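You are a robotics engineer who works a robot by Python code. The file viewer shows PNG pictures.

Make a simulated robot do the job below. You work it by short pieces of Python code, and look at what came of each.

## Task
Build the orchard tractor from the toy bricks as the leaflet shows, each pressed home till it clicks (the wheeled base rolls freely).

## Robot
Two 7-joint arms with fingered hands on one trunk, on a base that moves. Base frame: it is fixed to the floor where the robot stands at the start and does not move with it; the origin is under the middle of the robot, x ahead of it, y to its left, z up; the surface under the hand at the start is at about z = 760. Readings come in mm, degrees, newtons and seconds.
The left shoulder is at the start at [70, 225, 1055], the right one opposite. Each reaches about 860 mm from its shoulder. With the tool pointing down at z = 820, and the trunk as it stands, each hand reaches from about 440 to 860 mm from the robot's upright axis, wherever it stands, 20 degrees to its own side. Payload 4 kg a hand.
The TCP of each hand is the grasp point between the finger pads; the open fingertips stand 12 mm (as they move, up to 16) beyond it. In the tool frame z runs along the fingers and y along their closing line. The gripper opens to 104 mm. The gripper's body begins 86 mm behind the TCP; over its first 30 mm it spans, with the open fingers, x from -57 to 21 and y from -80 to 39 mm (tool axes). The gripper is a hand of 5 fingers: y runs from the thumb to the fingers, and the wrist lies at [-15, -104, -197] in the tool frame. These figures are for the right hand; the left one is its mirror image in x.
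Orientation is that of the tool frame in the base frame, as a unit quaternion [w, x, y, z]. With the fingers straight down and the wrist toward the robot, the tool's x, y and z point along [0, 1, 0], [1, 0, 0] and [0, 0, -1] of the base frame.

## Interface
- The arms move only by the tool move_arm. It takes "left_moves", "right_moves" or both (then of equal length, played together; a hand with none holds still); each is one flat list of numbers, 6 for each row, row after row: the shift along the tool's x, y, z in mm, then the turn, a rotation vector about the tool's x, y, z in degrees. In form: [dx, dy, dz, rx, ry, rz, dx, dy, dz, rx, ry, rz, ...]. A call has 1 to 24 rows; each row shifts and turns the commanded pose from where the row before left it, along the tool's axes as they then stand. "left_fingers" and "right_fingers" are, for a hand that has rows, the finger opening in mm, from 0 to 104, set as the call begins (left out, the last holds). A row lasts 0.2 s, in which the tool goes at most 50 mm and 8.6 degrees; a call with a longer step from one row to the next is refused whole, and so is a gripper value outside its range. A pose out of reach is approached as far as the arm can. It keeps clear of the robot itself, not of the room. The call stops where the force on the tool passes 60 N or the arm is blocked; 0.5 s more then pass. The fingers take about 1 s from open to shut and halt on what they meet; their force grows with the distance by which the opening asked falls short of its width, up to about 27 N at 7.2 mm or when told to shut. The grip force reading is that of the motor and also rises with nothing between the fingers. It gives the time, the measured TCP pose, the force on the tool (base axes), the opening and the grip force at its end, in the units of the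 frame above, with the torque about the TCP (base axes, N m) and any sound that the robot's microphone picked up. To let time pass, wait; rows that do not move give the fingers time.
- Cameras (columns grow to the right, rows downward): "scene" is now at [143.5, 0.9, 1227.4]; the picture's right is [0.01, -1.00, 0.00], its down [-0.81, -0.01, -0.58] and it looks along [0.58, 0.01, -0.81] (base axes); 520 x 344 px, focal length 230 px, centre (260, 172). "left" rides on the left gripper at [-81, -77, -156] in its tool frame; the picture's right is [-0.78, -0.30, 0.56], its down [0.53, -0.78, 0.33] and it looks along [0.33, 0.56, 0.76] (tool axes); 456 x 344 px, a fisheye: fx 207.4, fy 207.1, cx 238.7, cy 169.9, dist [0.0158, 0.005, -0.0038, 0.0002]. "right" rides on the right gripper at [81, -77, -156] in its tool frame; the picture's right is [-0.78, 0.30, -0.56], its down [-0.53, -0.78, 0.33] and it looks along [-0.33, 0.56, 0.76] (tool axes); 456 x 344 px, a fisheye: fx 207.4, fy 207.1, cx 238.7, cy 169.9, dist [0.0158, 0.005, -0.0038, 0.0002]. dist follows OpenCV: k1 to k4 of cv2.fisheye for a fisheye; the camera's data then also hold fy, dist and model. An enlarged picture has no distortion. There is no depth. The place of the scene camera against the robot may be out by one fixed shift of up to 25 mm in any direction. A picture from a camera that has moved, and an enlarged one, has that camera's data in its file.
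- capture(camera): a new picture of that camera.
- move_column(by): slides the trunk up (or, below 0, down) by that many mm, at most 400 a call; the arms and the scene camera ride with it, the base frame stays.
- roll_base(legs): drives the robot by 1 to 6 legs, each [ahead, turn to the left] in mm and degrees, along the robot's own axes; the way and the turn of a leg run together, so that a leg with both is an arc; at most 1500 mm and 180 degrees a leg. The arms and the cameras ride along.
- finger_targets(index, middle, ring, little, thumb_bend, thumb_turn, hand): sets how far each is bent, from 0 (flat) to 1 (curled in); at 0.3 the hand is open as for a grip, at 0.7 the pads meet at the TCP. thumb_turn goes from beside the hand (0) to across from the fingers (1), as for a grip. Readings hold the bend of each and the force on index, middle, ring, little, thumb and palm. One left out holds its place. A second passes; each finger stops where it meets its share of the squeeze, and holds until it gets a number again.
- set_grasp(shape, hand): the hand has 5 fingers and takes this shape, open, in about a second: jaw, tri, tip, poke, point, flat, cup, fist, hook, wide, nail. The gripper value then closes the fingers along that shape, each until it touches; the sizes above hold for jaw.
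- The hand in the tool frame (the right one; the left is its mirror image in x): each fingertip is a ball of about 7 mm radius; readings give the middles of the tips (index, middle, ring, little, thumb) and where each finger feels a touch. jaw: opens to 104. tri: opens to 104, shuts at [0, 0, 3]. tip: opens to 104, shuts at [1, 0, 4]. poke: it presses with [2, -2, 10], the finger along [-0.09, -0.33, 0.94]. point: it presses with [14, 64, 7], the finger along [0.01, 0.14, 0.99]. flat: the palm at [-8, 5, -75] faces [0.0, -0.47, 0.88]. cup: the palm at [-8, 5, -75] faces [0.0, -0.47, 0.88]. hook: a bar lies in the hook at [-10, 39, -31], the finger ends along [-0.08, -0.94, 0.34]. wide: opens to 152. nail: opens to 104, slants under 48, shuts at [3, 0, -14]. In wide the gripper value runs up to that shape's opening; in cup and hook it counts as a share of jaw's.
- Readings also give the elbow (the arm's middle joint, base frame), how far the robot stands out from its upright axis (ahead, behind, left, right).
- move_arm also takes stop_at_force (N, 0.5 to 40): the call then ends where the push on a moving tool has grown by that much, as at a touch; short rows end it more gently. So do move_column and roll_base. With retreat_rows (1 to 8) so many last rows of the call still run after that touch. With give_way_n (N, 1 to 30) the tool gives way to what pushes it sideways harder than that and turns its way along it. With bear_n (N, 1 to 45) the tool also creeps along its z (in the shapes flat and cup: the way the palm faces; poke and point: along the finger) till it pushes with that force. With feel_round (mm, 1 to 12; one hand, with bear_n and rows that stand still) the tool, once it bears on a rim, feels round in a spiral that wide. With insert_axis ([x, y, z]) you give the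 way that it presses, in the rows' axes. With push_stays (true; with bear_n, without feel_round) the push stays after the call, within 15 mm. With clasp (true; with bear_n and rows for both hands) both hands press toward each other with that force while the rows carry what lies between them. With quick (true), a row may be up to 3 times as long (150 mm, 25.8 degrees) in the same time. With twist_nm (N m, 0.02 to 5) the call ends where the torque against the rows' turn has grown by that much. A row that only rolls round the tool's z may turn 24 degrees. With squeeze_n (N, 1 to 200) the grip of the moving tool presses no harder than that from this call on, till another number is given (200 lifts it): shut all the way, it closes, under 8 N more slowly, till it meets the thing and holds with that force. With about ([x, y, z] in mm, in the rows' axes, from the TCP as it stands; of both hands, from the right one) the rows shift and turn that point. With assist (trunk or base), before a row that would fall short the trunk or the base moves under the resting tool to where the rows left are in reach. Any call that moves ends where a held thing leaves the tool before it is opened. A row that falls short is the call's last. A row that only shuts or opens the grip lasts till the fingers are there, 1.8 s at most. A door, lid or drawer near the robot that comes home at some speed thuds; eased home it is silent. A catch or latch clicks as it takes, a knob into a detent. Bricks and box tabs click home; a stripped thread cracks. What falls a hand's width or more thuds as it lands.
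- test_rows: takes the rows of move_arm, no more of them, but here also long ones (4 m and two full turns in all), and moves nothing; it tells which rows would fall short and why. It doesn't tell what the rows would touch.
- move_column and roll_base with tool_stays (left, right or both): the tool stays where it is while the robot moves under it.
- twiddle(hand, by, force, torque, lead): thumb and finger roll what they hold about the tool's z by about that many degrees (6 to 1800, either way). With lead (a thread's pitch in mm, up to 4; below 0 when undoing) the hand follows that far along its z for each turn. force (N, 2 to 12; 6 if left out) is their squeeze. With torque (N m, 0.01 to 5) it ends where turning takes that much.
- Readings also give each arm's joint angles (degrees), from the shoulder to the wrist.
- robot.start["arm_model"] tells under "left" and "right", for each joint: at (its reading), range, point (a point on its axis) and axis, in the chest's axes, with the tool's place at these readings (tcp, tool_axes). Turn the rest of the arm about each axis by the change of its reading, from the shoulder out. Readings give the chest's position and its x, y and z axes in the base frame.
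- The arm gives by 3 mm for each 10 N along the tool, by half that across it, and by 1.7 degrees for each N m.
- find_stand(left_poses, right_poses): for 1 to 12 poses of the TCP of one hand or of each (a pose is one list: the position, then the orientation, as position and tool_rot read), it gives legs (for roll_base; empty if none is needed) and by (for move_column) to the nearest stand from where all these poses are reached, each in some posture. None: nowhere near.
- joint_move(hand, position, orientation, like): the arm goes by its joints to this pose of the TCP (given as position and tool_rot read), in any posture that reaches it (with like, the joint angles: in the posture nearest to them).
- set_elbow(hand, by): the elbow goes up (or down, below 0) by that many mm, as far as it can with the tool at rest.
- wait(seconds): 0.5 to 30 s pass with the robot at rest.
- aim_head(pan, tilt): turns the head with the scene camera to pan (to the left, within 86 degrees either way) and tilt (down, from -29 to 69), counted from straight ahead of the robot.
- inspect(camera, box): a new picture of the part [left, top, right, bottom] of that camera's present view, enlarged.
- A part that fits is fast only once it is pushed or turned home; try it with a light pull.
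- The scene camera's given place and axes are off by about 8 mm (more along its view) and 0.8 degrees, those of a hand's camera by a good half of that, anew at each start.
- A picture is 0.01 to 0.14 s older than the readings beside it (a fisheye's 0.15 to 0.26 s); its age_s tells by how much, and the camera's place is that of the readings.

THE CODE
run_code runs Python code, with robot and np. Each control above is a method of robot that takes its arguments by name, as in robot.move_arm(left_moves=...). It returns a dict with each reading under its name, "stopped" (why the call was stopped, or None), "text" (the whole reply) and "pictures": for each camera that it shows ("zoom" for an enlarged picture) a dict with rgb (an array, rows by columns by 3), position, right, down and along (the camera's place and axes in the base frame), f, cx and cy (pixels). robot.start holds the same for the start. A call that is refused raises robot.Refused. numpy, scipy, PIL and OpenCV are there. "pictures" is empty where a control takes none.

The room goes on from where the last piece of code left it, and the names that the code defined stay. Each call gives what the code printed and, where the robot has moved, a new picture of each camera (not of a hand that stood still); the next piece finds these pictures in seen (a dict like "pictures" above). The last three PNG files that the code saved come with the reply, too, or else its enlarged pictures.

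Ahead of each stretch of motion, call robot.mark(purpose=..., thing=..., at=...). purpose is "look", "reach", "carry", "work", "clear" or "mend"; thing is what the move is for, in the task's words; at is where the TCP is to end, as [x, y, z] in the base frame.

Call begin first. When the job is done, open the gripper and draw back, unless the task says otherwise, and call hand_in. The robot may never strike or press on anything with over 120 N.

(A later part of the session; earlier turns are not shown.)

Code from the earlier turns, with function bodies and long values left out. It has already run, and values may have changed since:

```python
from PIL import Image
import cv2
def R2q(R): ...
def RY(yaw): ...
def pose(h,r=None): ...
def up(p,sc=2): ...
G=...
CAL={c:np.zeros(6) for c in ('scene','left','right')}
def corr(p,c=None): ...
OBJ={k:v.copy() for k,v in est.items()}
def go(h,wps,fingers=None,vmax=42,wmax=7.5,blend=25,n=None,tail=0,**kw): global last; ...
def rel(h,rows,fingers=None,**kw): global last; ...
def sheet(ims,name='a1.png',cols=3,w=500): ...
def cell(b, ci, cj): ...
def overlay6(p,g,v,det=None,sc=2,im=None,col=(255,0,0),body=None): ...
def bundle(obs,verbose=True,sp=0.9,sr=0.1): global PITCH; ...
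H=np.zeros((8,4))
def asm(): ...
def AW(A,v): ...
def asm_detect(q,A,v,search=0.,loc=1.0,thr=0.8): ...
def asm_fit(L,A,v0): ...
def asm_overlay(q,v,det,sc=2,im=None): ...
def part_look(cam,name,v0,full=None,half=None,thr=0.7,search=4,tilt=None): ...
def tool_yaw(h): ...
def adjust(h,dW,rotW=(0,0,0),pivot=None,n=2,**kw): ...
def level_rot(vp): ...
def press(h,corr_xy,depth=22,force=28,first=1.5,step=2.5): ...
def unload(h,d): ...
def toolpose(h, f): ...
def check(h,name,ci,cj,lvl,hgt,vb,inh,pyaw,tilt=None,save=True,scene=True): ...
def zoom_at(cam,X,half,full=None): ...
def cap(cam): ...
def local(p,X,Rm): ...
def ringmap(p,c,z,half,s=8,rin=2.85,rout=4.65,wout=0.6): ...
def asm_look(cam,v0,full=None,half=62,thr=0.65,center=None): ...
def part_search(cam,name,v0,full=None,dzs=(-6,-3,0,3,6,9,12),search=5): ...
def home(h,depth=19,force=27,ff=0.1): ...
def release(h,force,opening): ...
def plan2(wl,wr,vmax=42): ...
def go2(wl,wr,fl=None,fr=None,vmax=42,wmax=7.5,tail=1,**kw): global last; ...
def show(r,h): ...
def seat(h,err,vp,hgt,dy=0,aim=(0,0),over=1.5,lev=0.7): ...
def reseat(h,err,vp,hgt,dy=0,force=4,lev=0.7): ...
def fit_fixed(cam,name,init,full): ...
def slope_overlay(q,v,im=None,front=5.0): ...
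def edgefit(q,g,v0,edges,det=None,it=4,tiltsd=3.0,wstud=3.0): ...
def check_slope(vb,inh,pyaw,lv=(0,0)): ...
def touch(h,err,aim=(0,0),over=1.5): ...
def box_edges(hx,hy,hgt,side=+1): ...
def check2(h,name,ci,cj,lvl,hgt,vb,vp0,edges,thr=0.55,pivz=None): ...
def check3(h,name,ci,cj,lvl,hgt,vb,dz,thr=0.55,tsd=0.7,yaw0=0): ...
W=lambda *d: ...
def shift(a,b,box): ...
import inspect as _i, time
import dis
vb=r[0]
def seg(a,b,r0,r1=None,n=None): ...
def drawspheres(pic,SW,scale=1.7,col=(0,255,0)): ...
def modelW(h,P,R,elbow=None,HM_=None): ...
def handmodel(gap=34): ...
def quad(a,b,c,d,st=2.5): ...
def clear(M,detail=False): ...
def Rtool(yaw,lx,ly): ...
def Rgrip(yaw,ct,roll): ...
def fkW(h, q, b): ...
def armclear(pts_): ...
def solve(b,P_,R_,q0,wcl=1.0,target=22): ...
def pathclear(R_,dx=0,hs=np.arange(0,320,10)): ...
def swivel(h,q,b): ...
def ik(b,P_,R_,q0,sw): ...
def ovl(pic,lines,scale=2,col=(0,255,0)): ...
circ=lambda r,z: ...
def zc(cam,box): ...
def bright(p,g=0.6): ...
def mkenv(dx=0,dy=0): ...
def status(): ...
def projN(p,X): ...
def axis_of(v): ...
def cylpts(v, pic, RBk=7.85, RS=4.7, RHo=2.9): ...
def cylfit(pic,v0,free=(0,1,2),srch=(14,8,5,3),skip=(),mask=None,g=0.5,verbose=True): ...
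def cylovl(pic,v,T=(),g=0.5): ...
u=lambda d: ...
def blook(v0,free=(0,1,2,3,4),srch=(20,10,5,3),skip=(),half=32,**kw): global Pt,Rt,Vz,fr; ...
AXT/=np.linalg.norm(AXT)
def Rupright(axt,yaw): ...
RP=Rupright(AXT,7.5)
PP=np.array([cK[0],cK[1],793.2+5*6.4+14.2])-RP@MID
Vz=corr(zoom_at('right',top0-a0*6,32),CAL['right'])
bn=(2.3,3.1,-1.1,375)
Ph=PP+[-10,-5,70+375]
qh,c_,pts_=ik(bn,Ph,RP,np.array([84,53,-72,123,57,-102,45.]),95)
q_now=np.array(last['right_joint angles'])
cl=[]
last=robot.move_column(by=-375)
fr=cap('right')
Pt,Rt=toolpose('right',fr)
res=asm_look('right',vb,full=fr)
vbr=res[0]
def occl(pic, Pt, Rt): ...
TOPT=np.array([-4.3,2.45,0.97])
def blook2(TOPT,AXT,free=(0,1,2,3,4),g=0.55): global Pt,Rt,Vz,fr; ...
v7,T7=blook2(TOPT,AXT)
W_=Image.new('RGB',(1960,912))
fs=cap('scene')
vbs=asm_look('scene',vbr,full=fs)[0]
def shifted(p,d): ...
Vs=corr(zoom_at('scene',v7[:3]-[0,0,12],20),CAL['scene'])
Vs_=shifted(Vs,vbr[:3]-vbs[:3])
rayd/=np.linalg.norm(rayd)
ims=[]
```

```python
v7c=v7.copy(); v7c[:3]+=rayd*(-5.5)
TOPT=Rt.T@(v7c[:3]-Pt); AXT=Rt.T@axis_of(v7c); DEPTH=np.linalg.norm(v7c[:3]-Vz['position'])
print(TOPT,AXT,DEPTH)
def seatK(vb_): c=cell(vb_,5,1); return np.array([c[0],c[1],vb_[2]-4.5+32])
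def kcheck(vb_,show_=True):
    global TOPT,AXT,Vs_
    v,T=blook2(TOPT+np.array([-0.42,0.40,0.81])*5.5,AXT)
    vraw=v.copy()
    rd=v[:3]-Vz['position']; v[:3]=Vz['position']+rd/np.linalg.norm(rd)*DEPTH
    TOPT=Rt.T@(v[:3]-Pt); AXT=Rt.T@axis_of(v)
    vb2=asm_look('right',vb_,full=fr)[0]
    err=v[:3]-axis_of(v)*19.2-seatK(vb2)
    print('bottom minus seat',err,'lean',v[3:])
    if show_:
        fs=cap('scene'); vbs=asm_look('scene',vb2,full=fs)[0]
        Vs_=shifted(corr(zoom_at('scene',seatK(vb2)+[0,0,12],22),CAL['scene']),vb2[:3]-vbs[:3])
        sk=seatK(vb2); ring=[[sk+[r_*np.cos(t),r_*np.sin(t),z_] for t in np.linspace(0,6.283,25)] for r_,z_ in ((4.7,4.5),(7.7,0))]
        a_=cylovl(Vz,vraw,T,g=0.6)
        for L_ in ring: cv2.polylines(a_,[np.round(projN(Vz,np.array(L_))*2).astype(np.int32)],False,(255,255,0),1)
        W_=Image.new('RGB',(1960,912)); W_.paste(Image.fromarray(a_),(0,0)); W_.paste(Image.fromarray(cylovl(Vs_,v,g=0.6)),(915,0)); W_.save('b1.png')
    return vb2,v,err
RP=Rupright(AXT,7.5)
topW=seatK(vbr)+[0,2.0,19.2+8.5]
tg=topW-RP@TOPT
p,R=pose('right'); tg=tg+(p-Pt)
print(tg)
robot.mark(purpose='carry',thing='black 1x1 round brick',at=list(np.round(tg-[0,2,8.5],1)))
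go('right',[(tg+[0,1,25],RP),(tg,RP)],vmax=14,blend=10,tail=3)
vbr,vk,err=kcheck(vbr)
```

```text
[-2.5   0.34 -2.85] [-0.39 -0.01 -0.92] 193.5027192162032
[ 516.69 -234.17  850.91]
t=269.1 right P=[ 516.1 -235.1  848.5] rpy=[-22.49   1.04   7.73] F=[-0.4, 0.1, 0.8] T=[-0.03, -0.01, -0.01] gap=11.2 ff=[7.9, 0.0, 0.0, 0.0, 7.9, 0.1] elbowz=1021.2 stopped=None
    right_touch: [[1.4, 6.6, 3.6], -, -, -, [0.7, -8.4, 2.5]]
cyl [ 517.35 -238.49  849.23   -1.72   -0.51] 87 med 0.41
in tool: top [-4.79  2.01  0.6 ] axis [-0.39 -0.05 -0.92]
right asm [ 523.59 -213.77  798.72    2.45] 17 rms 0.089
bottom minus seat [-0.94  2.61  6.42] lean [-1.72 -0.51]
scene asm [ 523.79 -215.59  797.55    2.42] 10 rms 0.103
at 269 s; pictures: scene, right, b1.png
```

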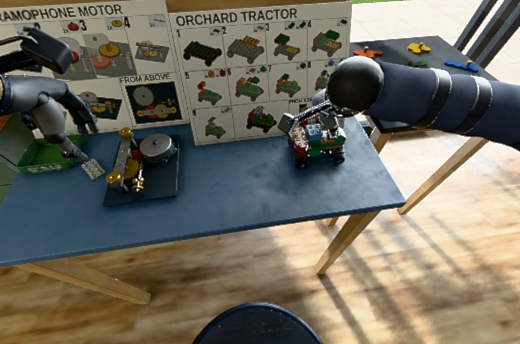

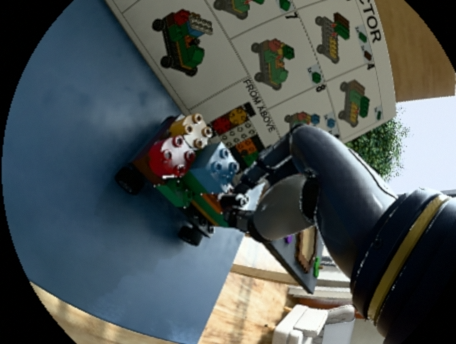

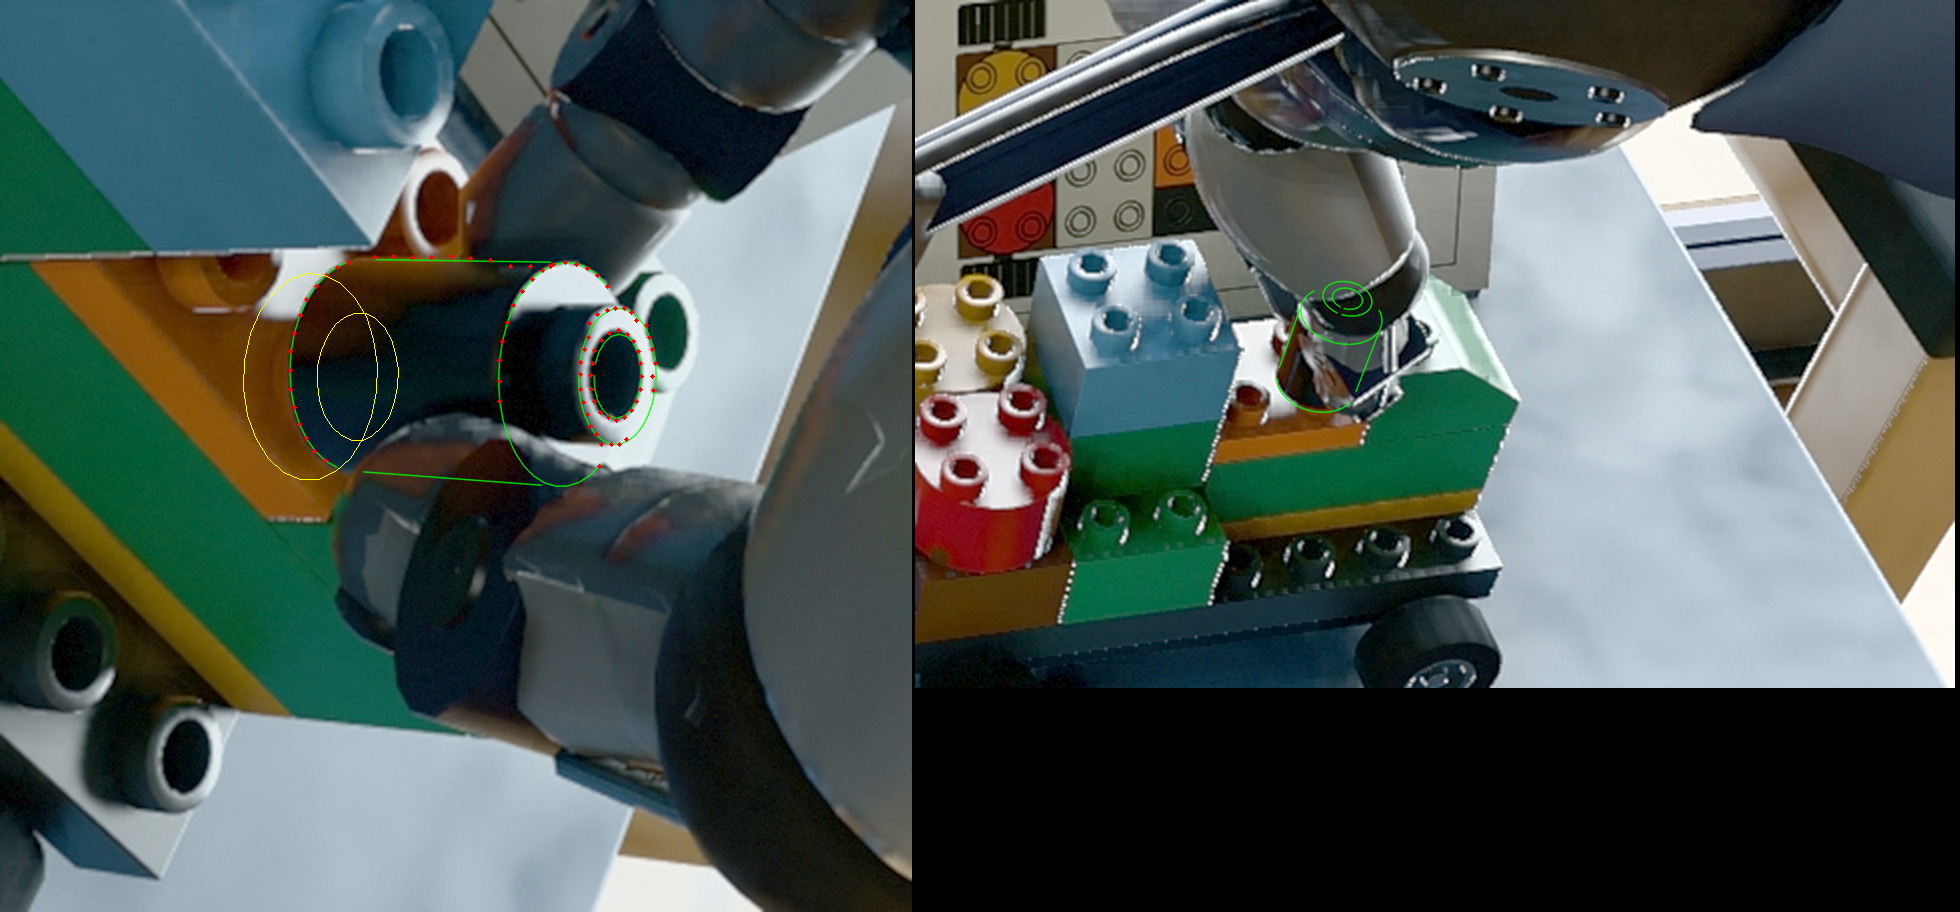

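```python
p,R=pose('right')
bot=vk[:3]-axis_of(vk)*19.2
piv=R.T@(bot-Pt)
r1=list(R.T@np.array([0.9,-2.35,-0.3]))+list(R.T@np.array([-0.3,0.9,0]))
rows=[r1,[0]*6,u([0,0,-1.5]),u([0,0,-1.2]),u([0,0,-1.0]),[0]*6,[0]*6]
rel('right',rows,stop_at_force=2.5,about=[float(x) for x in piv])
vbr,vk,err=kcheck(vbr)
```

```text
t=270.7 right P=[ 516.4 -236.4  844.6] rpy=[-22.93   1.72   7.67] F=[0.9, -0.3, -0.4] T=[-0.02, 0.01, -0.01] gap=11.2 ff=[7.6, 0.1, 0.0, 0.0, 7.5, 0.1] elbowz=1019.7 stopped=None
    right_touch: [[0.1, 6.6, 3.5], -, -, -, [-1.2, -7.8, 3.0]]
cyl [ 519.39 -241.45  845.06    0.23    0.36] 87 med 0.51
in tool: top [-4.98  2.34  0.61] axis [-0.38 -0.03 -0.92]
right asm [ 523.62 -214.06  797.51    2.45] 19 rms 0.093
bottom minus seat [ 0.32 -0.18  3.56] lean [0.23 0.36]
scene asm [ 524.74 -215.94  796.59    2.43] 9 rms 0.087
at 271 s; pictures: scene, right, b1.png
```

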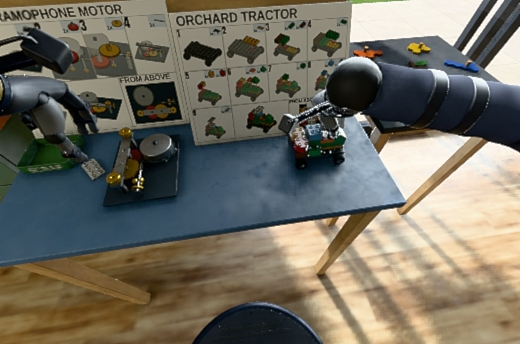

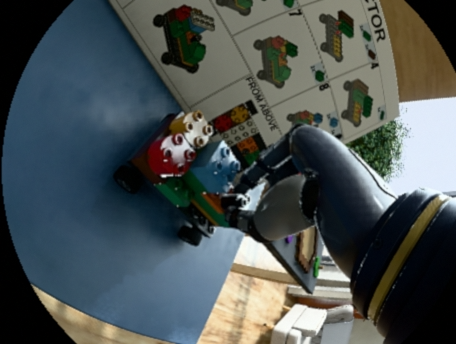

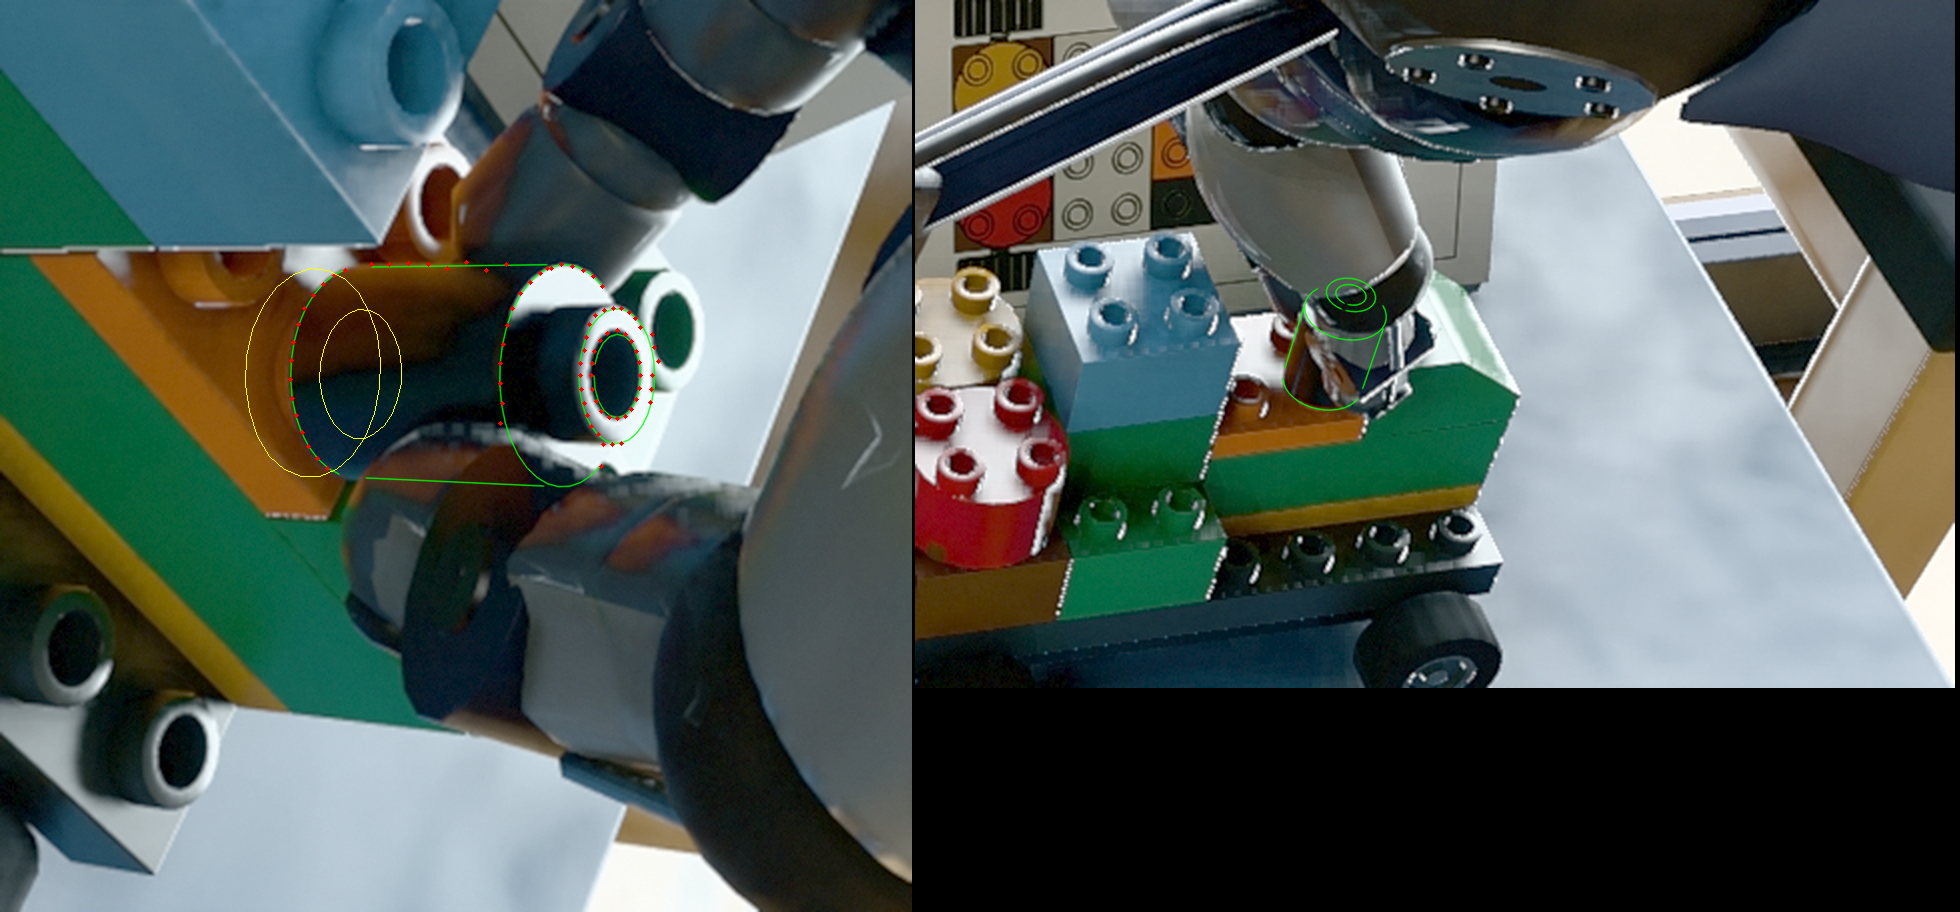

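```python
p,R=pose('right')
rel('right',[u([-0.2,0.1,-1.0]),u([0,0,-0.8]),u([0,0,-0.8]),[0]*6,[0]*6],stop_at_force=3)
vbr,vk,err=kcheck(vbr)
```

```text
t=271.9 right P=[ 517.4 -238.8  843.9] rpy=[-23.02   1.65   7.69] F=[1.0, -0.6, 2.4] T=[-0.01, 0.01, 0.01] gap=10.4 ff=[7.7, 0.0, 0.0, 0.0, 7.7, 0.1] elbowz=1021.2 stopped=None
    right_touch: [[-0.3, 7.2, 4.2], -, -, -, [-1.4, -7.7, 1.7]]
cyl [ 520.13 -242.19  844.43   -0.39    0.28] 85 med 0.47
in tool: top [-4.9   2.07  1.28] axis [-0.39 -0.03 -0.92]
right asm [ 524.3  -214.28  798.      2.4 ] 16 rms 0.114
bottom minus seat [ 0.43 -0.43  2.67] lean [-0.39  0.28]
scene asm [ 524.47 -215.44  796.71    2.39] 11 rms 0.082
at 272 s; pictures: scene, b1.png
```

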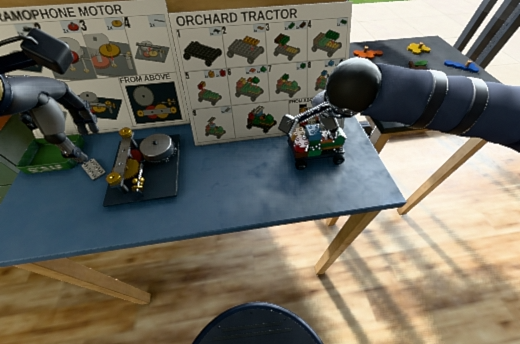

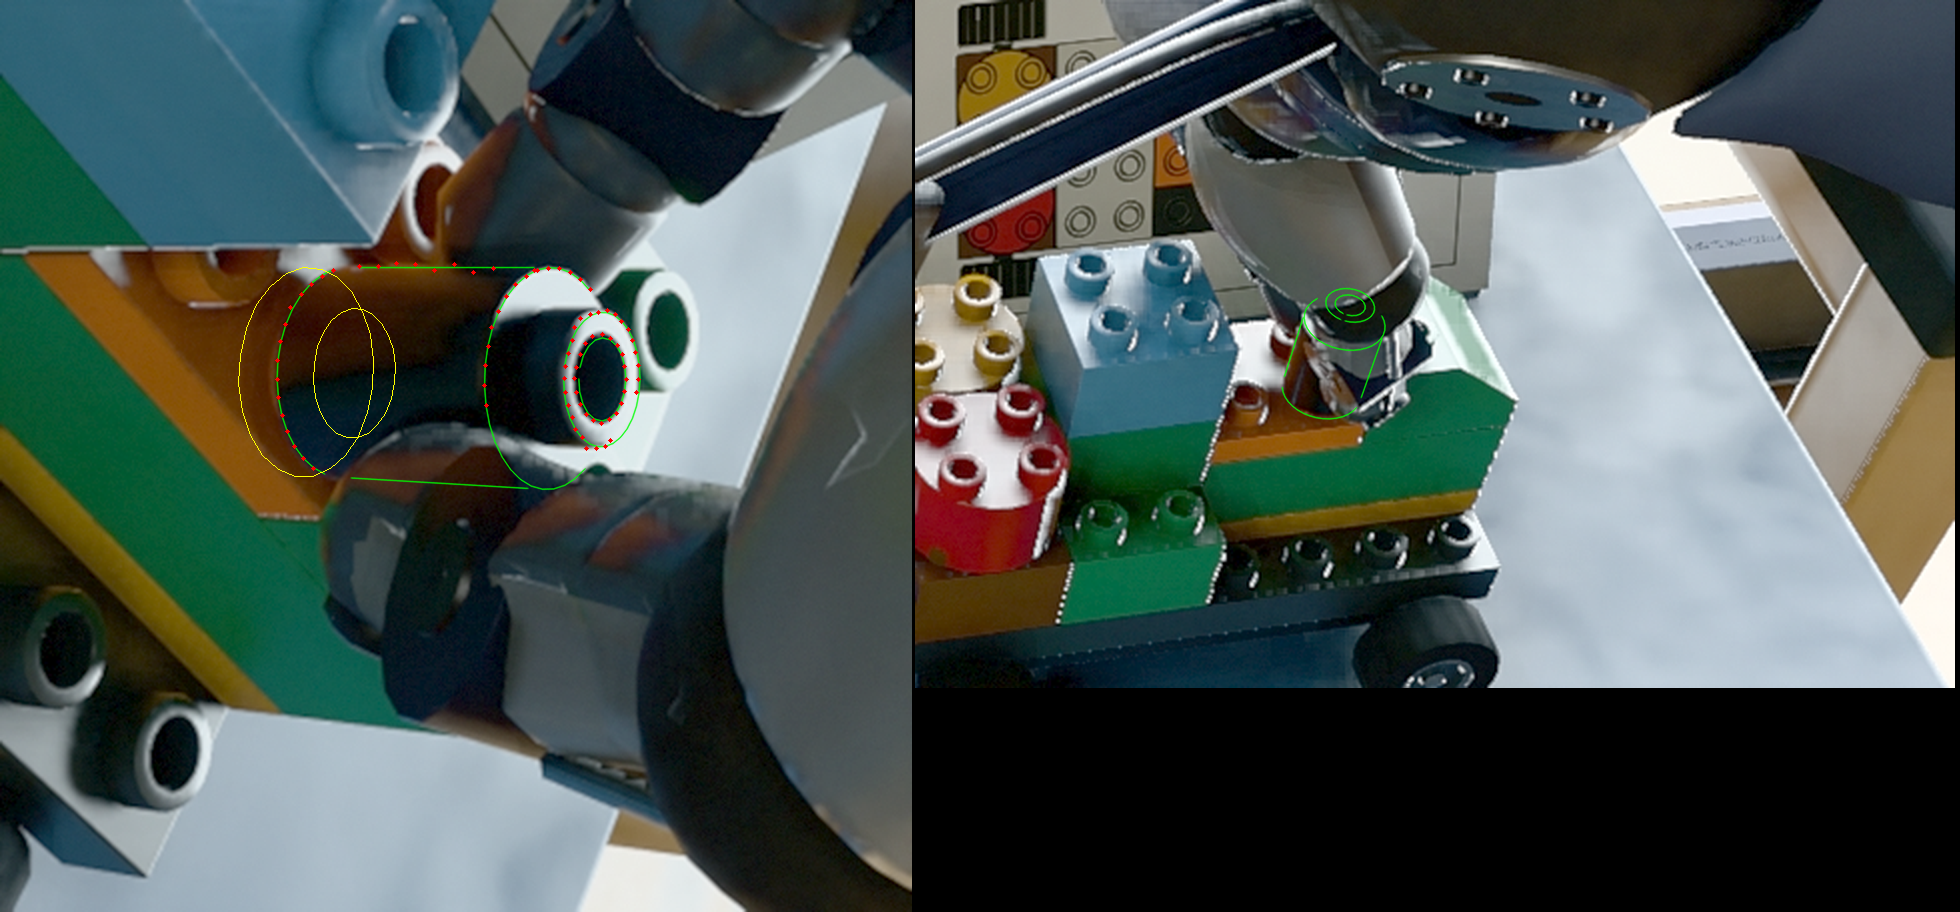

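```python
robot.mark(purpose='work',thing='black 1x1 round brick',at=[517,-238.5,840])
p,R=pose('right')
rows=[u([0.08*d,0.03*d,-d]) for d in [0.8,1.3,1.5,1.5,1.5,1.4]]+[[0]*6]*2
rel('right',rows,fingers=0,squeeze_n=12,stop_at_force=9)
vbr,vk,err=kcheck(vbr)
```

```text
t=273.8 right P=[ 517.6 -235.9  841.9] rpy=[-22.9    1.31   7.68] F=[-0.9, 0.1, 3.3] T=[-0.01, 0.0, -0.01] gap=10.2 ff=[11.5, 0.0, 0.1, 0.1, 12.0, 0.0] elbowz=1016.8 stopped=stopped in row 7 (right hand): the force on the tool changed by as much as was asked; the commanded pose now lies on the row's line, as far along as the tool got
    right_touch: [[1.4, 6.7, 4.9], -, -, -, [-0.6, -9.1, 3.3]]
cyl [ 520.55 -240.65  841.13    2.46    0.11] 84 med 0.49
in tool: top [-4.67  2.12  0.71] axis [-0.39  0.02 -0.92]
right asm [ 523.77 -212.87  797.64    2.36] 14 rms 0.081
bottom minus seat [ 0.68 -0.6  -0.57] lean [2.46 0.11]
scene asm [ 522.65 -214.09  798.55    2.41] 10 rms 0.092
at 274 s; pictures: scene, b1.png
```

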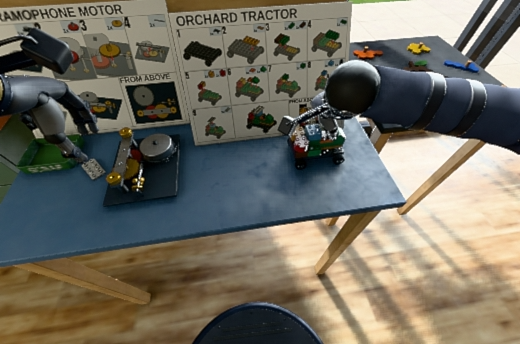

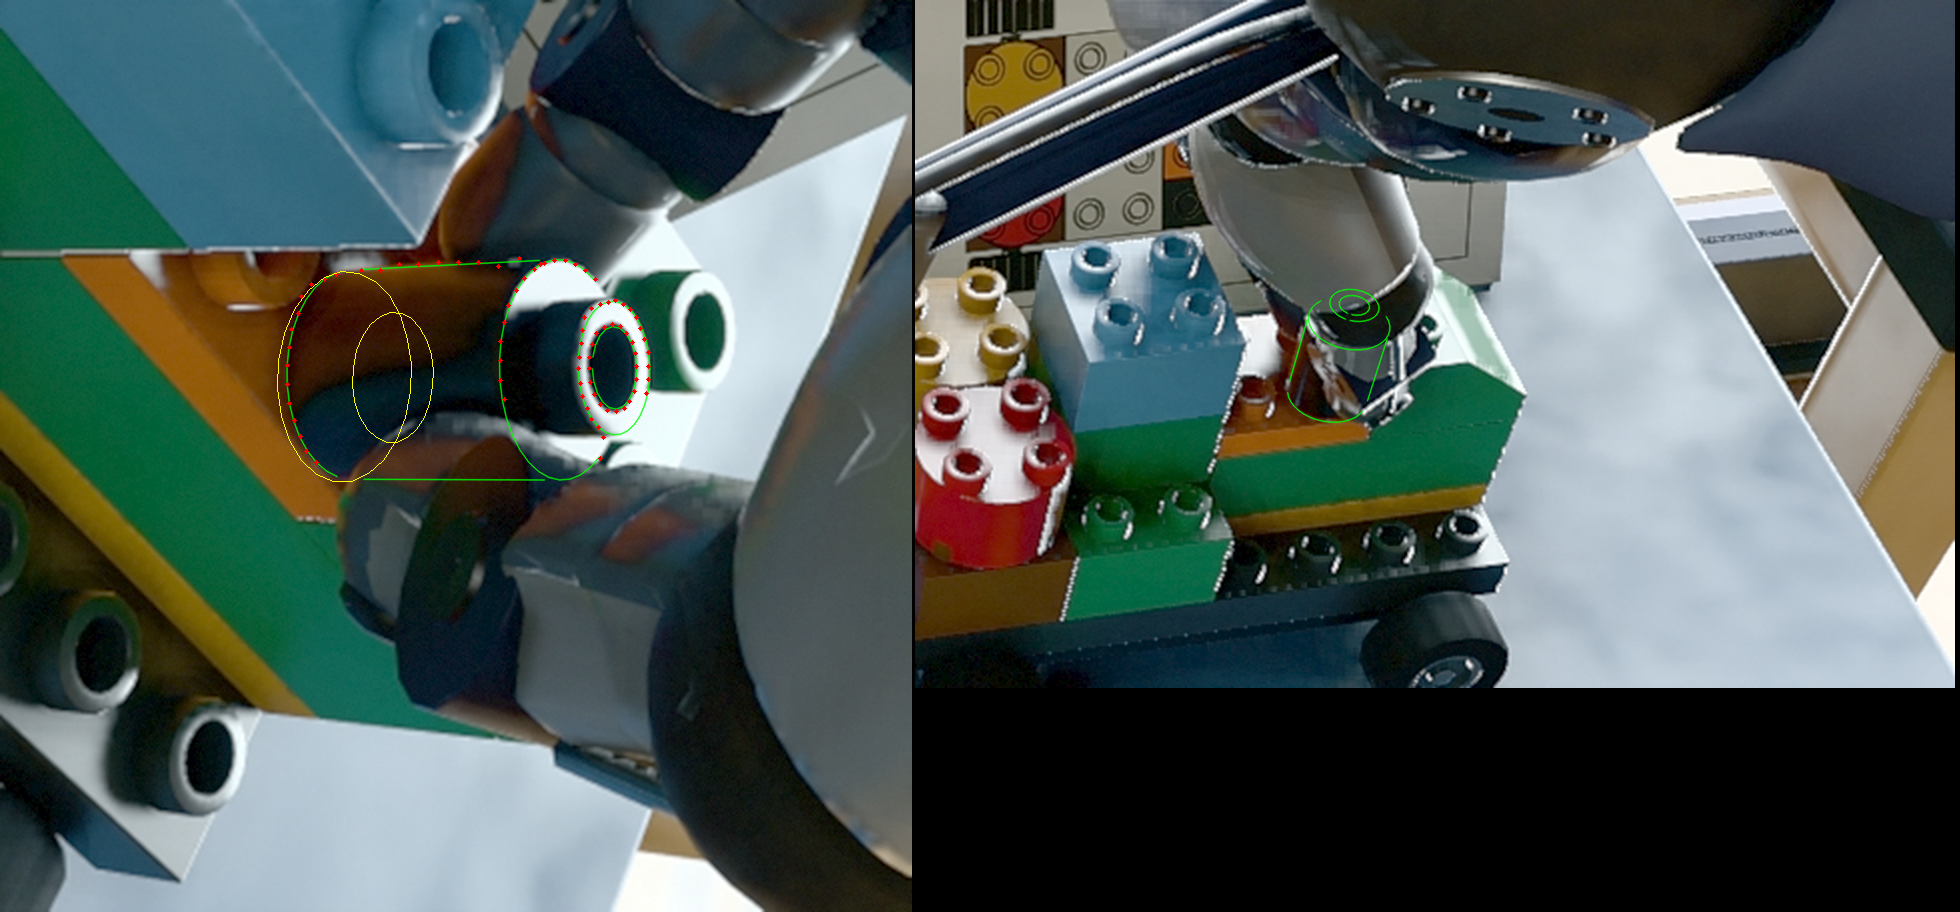

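```python
print(last.get('heard'))
p,R=pose('right')
rows=[u([-0.7,0,-0.3])]+[u([0.0*d,0.03*d,-d]) for d in [1.2,1.4,1.4,1.2]]+[[0]*6]*2
rel('right',rows,stop_at_force=11)
vbr,vk,err=kcheck(vbr)
```

```text
None
t=275.4 right P=[ 517.7 -234.5  841.3] rpy=[-23.01   0.76   7.79] F=[-1.2, -0.1, 11.4] T=[-0.02, -0.09, 0.02] gap=9.2 ff=[16.3, 0.0, 0.0, 0.1, 12.2, 0.1] elbowz=1018.1 stopped=None
    right_touch: [[1.4, 8.9, 6.8], -, -, -, [0.1, -8.8, 2.7]]
    heard: click
cyl [ 519.16 -240.42  840.47    0.99   -0.8 ] 86 med 0.46
in tool: top [-4.67  1.48  0.7 ] axis [-0.41  0.   -0.91]
right asm [ 523.05 -212.55  796.76    2.4 ] 18 rms 0.099
bottom minus seat [ 0.61 -0.56 -0.54] lean [ 0.99 -0.8 ]
scene asm [ 524.22 -213.83  796.98    2.39] 9 rms 0.066
at 275 s; pictures: scene, b1.png
```

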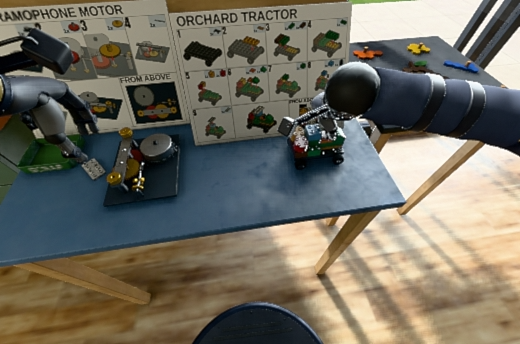

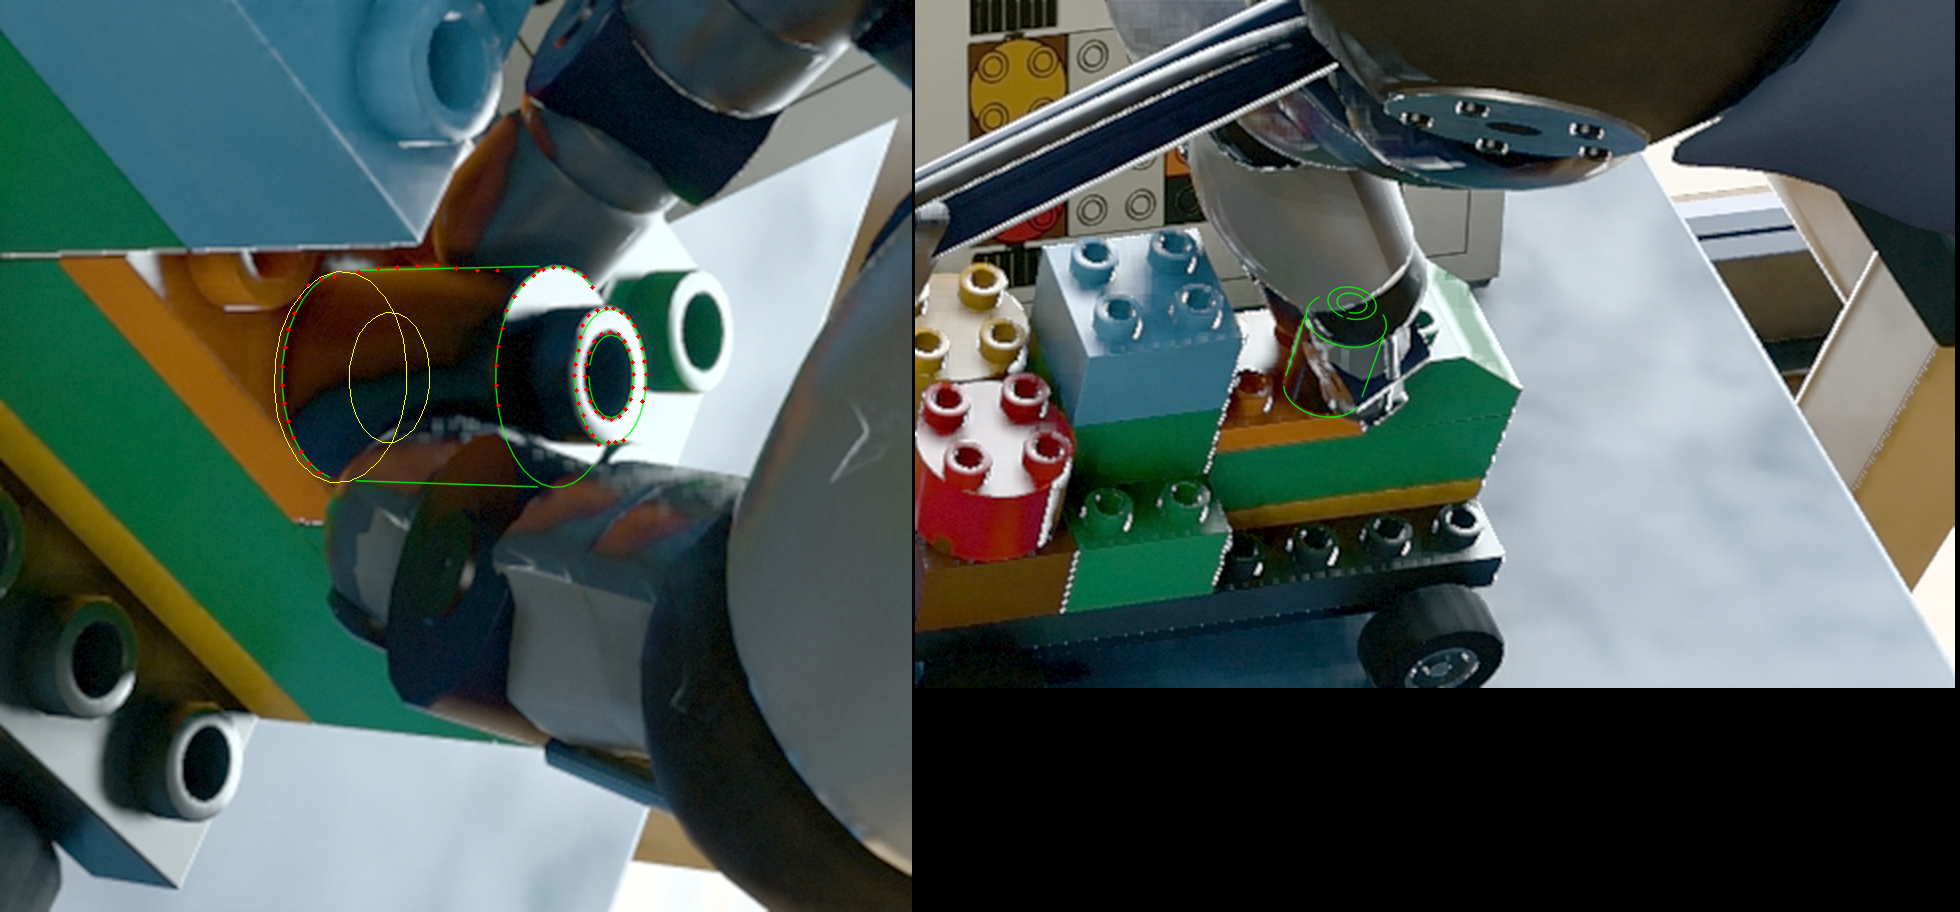

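```python
H[5,1]=8; vb=vbr.copy()
print(OBJ['white'],G['white'])
fl=cap('left'); fs=cap('scene')
zl=corr(zoom_at('left',np.array([545,345,770.]),130,fl),CAL['left']); zs=corr(zoom_at('scene',np.array([545,345,770.]),130,fs),CAL['scene'])
gl=[[[x,200,760],[x,500,760]] for x in range(450,701,50)]+[[[450,y,760],[700,y,760]] for y in range(200,501,50)]
W_=Image.new('RGB',(1960,912)); W_.paste(Image.fromarray(ovl(bright(zl,0.8),gl)),(0,0)); W_.paste(Image.fromarray(ovl(bright(zs,0.8),gl)),(915,0)); W_.save('b1.png')
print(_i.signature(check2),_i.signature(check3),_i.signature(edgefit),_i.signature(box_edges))
dis.dis(check3)
```

```text
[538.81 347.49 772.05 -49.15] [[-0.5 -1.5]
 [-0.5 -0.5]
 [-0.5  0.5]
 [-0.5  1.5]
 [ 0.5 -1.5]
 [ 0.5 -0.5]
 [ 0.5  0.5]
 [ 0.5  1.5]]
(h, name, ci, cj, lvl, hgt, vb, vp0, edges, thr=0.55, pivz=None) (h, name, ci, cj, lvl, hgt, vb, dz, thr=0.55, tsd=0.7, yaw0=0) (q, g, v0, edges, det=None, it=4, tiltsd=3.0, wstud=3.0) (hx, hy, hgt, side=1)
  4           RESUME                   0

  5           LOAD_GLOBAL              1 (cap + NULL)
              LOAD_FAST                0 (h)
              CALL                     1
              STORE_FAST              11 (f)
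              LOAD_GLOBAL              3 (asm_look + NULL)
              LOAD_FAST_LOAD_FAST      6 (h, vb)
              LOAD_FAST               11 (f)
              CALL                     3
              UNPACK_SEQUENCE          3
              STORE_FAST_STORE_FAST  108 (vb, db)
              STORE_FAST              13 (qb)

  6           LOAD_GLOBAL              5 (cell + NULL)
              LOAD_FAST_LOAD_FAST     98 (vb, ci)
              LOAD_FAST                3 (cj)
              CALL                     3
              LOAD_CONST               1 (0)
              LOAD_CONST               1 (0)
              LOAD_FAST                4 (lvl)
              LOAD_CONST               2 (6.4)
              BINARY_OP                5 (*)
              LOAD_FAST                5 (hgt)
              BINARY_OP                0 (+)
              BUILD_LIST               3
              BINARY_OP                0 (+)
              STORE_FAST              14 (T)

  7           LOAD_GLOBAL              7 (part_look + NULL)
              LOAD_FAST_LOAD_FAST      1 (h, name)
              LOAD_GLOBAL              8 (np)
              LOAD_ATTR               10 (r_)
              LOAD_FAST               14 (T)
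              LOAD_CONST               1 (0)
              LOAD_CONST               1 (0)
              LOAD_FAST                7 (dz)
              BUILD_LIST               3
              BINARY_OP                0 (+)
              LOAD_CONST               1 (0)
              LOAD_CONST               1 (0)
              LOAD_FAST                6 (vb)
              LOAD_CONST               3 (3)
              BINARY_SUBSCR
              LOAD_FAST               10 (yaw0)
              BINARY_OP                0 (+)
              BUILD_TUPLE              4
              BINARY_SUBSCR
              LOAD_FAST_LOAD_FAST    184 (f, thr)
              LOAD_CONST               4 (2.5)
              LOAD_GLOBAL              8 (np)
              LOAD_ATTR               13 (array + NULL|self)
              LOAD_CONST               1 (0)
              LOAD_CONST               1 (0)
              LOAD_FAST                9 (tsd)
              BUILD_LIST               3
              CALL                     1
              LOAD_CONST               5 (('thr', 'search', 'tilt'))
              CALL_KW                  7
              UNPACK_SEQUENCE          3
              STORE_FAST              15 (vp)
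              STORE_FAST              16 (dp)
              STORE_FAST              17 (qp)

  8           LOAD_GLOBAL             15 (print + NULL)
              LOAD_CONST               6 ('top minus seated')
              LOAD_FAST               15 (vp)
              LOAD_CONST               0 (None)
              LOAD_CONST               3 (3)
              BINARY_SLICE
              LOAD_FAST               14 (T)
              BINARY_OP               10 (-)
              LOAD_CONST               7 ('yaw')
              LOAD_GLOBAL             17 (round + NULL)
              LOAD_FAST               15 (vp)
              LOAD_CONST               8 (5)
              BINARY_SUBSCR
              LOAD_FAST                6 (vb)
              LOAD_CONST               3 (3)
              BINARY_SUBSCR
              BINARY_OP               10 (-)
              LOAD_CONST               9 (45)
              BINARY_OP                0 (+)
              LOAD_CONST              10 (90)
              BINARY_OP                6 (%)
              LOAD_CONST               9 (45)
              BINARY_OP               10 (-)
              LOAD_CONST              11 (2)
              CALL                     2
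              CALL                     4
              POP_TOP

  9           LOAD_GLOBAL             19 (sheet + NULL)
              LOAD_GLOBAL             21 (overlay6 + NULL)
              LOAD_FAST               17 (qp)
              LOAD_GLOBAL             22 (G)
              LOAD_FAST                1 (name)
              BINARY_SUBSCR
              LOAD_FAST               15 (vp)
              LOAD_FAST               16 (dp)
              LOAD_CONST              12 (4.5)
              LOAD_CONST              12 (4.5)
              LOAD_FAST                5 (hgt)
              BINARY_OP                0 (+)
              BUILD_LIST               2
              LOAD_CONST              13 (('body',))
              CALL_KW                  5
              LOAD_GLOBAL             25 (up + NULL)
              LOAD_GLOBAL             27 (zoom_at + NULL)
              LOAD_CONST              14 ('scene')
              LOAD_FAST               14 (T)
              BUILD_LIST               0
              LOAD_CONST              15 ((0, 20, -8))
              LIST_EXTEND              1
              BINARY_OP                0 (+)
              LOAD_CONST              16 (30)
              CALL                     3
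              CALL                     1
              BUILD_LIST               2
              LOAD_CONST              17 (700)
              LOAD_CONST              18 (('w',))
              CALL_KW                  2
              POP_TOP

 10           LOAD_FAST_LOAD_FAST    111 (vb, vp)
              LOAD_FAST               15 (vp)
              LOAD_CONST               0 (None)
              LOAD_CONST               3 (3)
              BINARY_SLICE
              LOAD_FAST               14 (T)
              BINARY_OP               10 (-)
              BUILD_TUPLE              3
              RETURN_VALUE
at 275 s; pictures: b1.png
```

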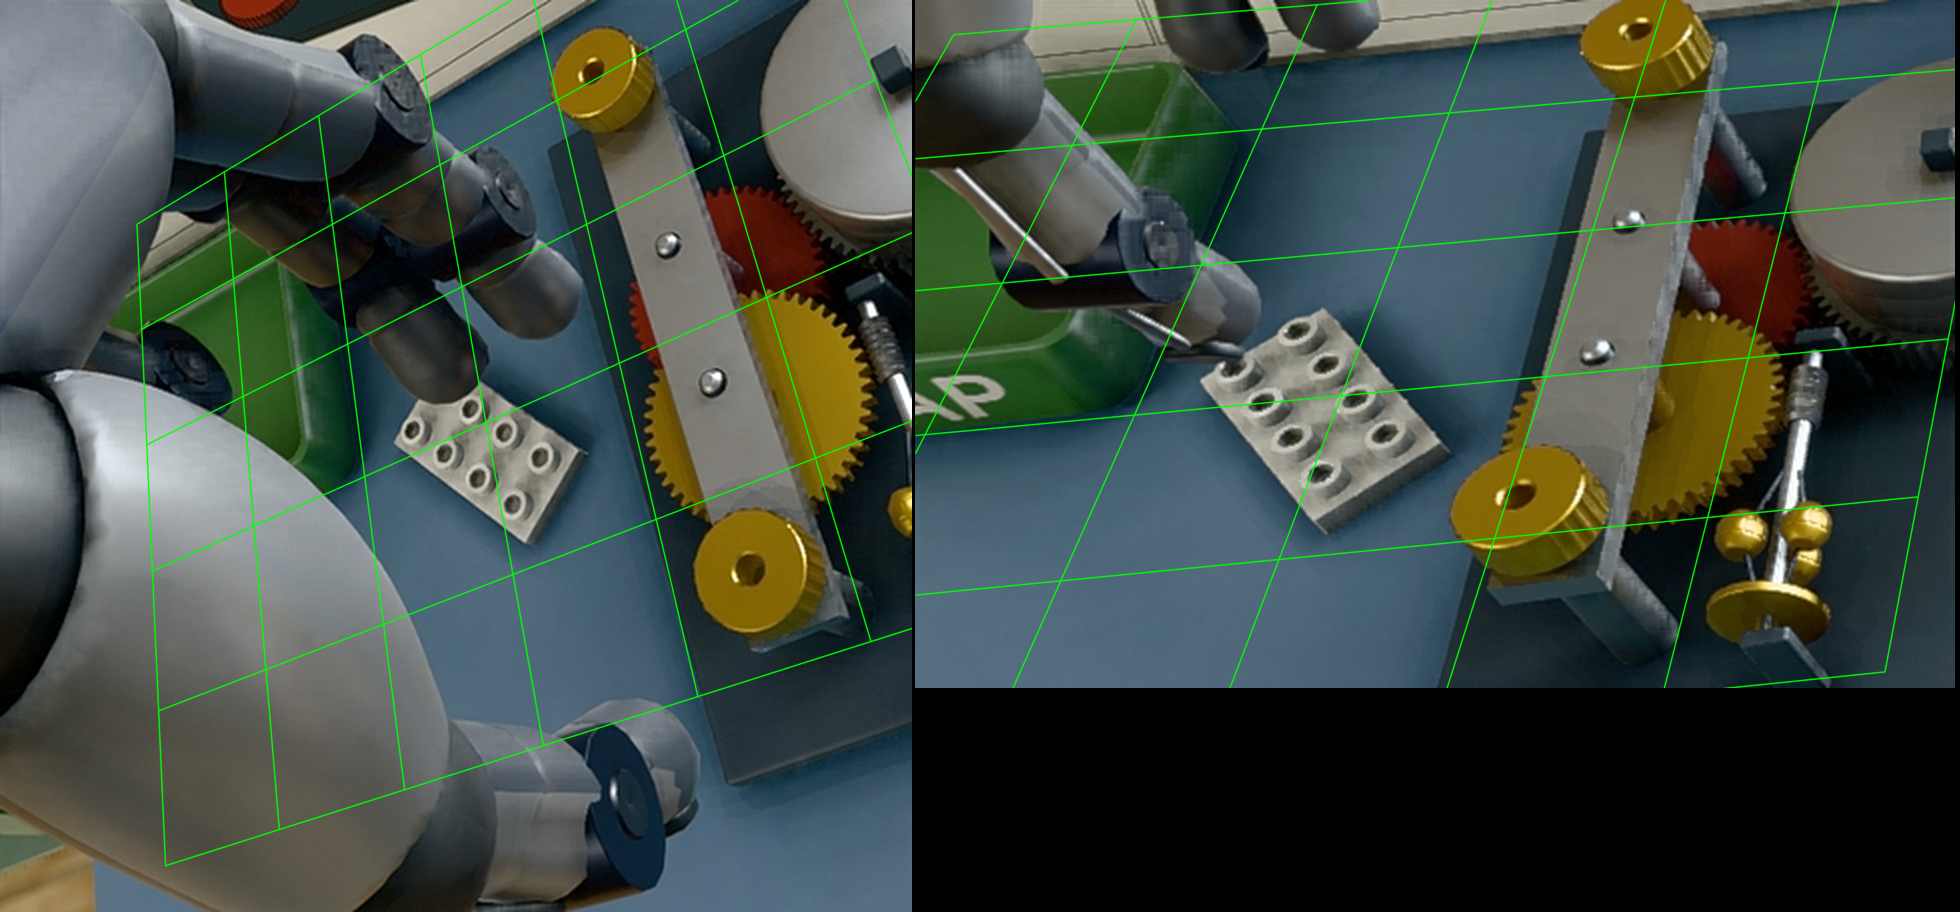

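```python
vw,dw_,qw=part_search('left','white',np.array([546,352,772.0,-49.1]),full=fl)
robot.mark(purpose='clear',thing='black 1x1 round brick',at=[450,-410,930])
release('right',10,27)
p,R=pose('right')
go('right',[(p+[0,3,45],R)],vmax=25)
robot.mark(purpose='reach',thing='white 2x4 plate',at=[round(vw[0],1),round(vw[1],1),754])
last=robot.set_grasp(shape='nail',hand='left')
Rw=RY(vw[5])
wl=[(np.array([vw[0]-15,vw[1]-10,905]),Rw),(np.array([vw[0],vw[1],850]),Rw),(np.array([vw[0],vw[1],785]),Rw)]
wr=[(np.array([490,-290,915.]),RY(5)),(np.array([450,-410,930.]),RY(0))]
go2(wl,wr,fl=42,fr=60,tail=3)
fl=cap('left'); Pt,Rt=toolpose('left',fl)
vw,dw_,qw=part_search('left','white',np.array([vw[0],vw[1],772.0,vw[5]]),full=fl)
print('in tool',Rt.T@(vw[:3]-Pt),vw[5]-tool_yaw('left'),last['left_fingertips'],last['left_joint angles'])
z_=zoom_at('scene',np.array([522,-215,825.]),55)
sheet([overlay6(qw,G['white'],vw,dw_,body=[4.5,10.9]),up(z_)],w=900,cols=2)
```

```text
left white [539.26 348.55 771.4    0.14  -0.02 -49.12] 7 rms 0.01
t=276.0 right P=[ 518.  -235.   841.7] rpy=[-23.06   1.32   7.68] F=[-1.6, -0.5, 2.8] T=[0.02, -0.02, 0.0] gap=9.2 ff=[10.8, 0.0, 0.1, 0.1, 11.9, 0.0] elbowz=1016.4 stopped=None
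    right_touch: [[1.3, 7.3, 4.7], -, -, -, [1.0, -8.8, 2.8]]
t=277.5 right P=[ 518.8 -235.8  841.1] rpy=[-23.06   1.32   7.68] F=[0.6, 0.2, -0.4] T=[-0.01, 0.01, 0.02] gap=28.6 ff=[0.0, 0.0, 0.0, 0.0, 0.1, 0.1] elbowz=1015.6 stopped=None
t=278.8 right P=[ 518.8 -234.7  887.3] rpy=[-23.06   1.32   7.68] F=[-0.1, 0.6, 0.9] T=[0.01, 0.05, 0.01] gap=28.5 ff=[0.0, 0.0, 0.0, 0.0, 0.1, 0.1] elbowz=1034.4 stopped=None
t=283.0 left P=[539. 347. 784.] rpy=[ -0.15  -0.07 -49.14] F=[0.0, 1.5, -0.2] T=[-0.02, 0.0, -0.01] gap=41.9 ff=[0.1, 0.1, 0.0, 0.1, 0.1, 0.0] elbowz=1032.5 stopped=None
t=283.0 right P=[ 449.7 -409.2  927.7] rpy=[ 0.24 -0.08  0.16] F=[-0.3, -0.4, -0.1] T=[0.0, -0.02, -0.02] gap=58.0 ff=[0.0, 0.0, 0.0, 0.0, 0.1, 0.0] elbowz=1062.5 stopped=None
left white [538.32 347.44 772.2    0.31   0.03 -49.04] 8 rms 0.032
in tool [ 1.02 -1.64 10.68] 0.09919481967645538 [[-1.2, 27.8, -13.7], [8.8, -4.4, -47.6], [25.7, -7.0, -55.4], [37.0, -8.1, -62.3], [-1.0, -28.7, -15.2]] [77.0, 72.9, -86.7, 93.9, 106.8, -49.1, -36.1]
at 283 s; pictures: scene, right, left, a1.png
```

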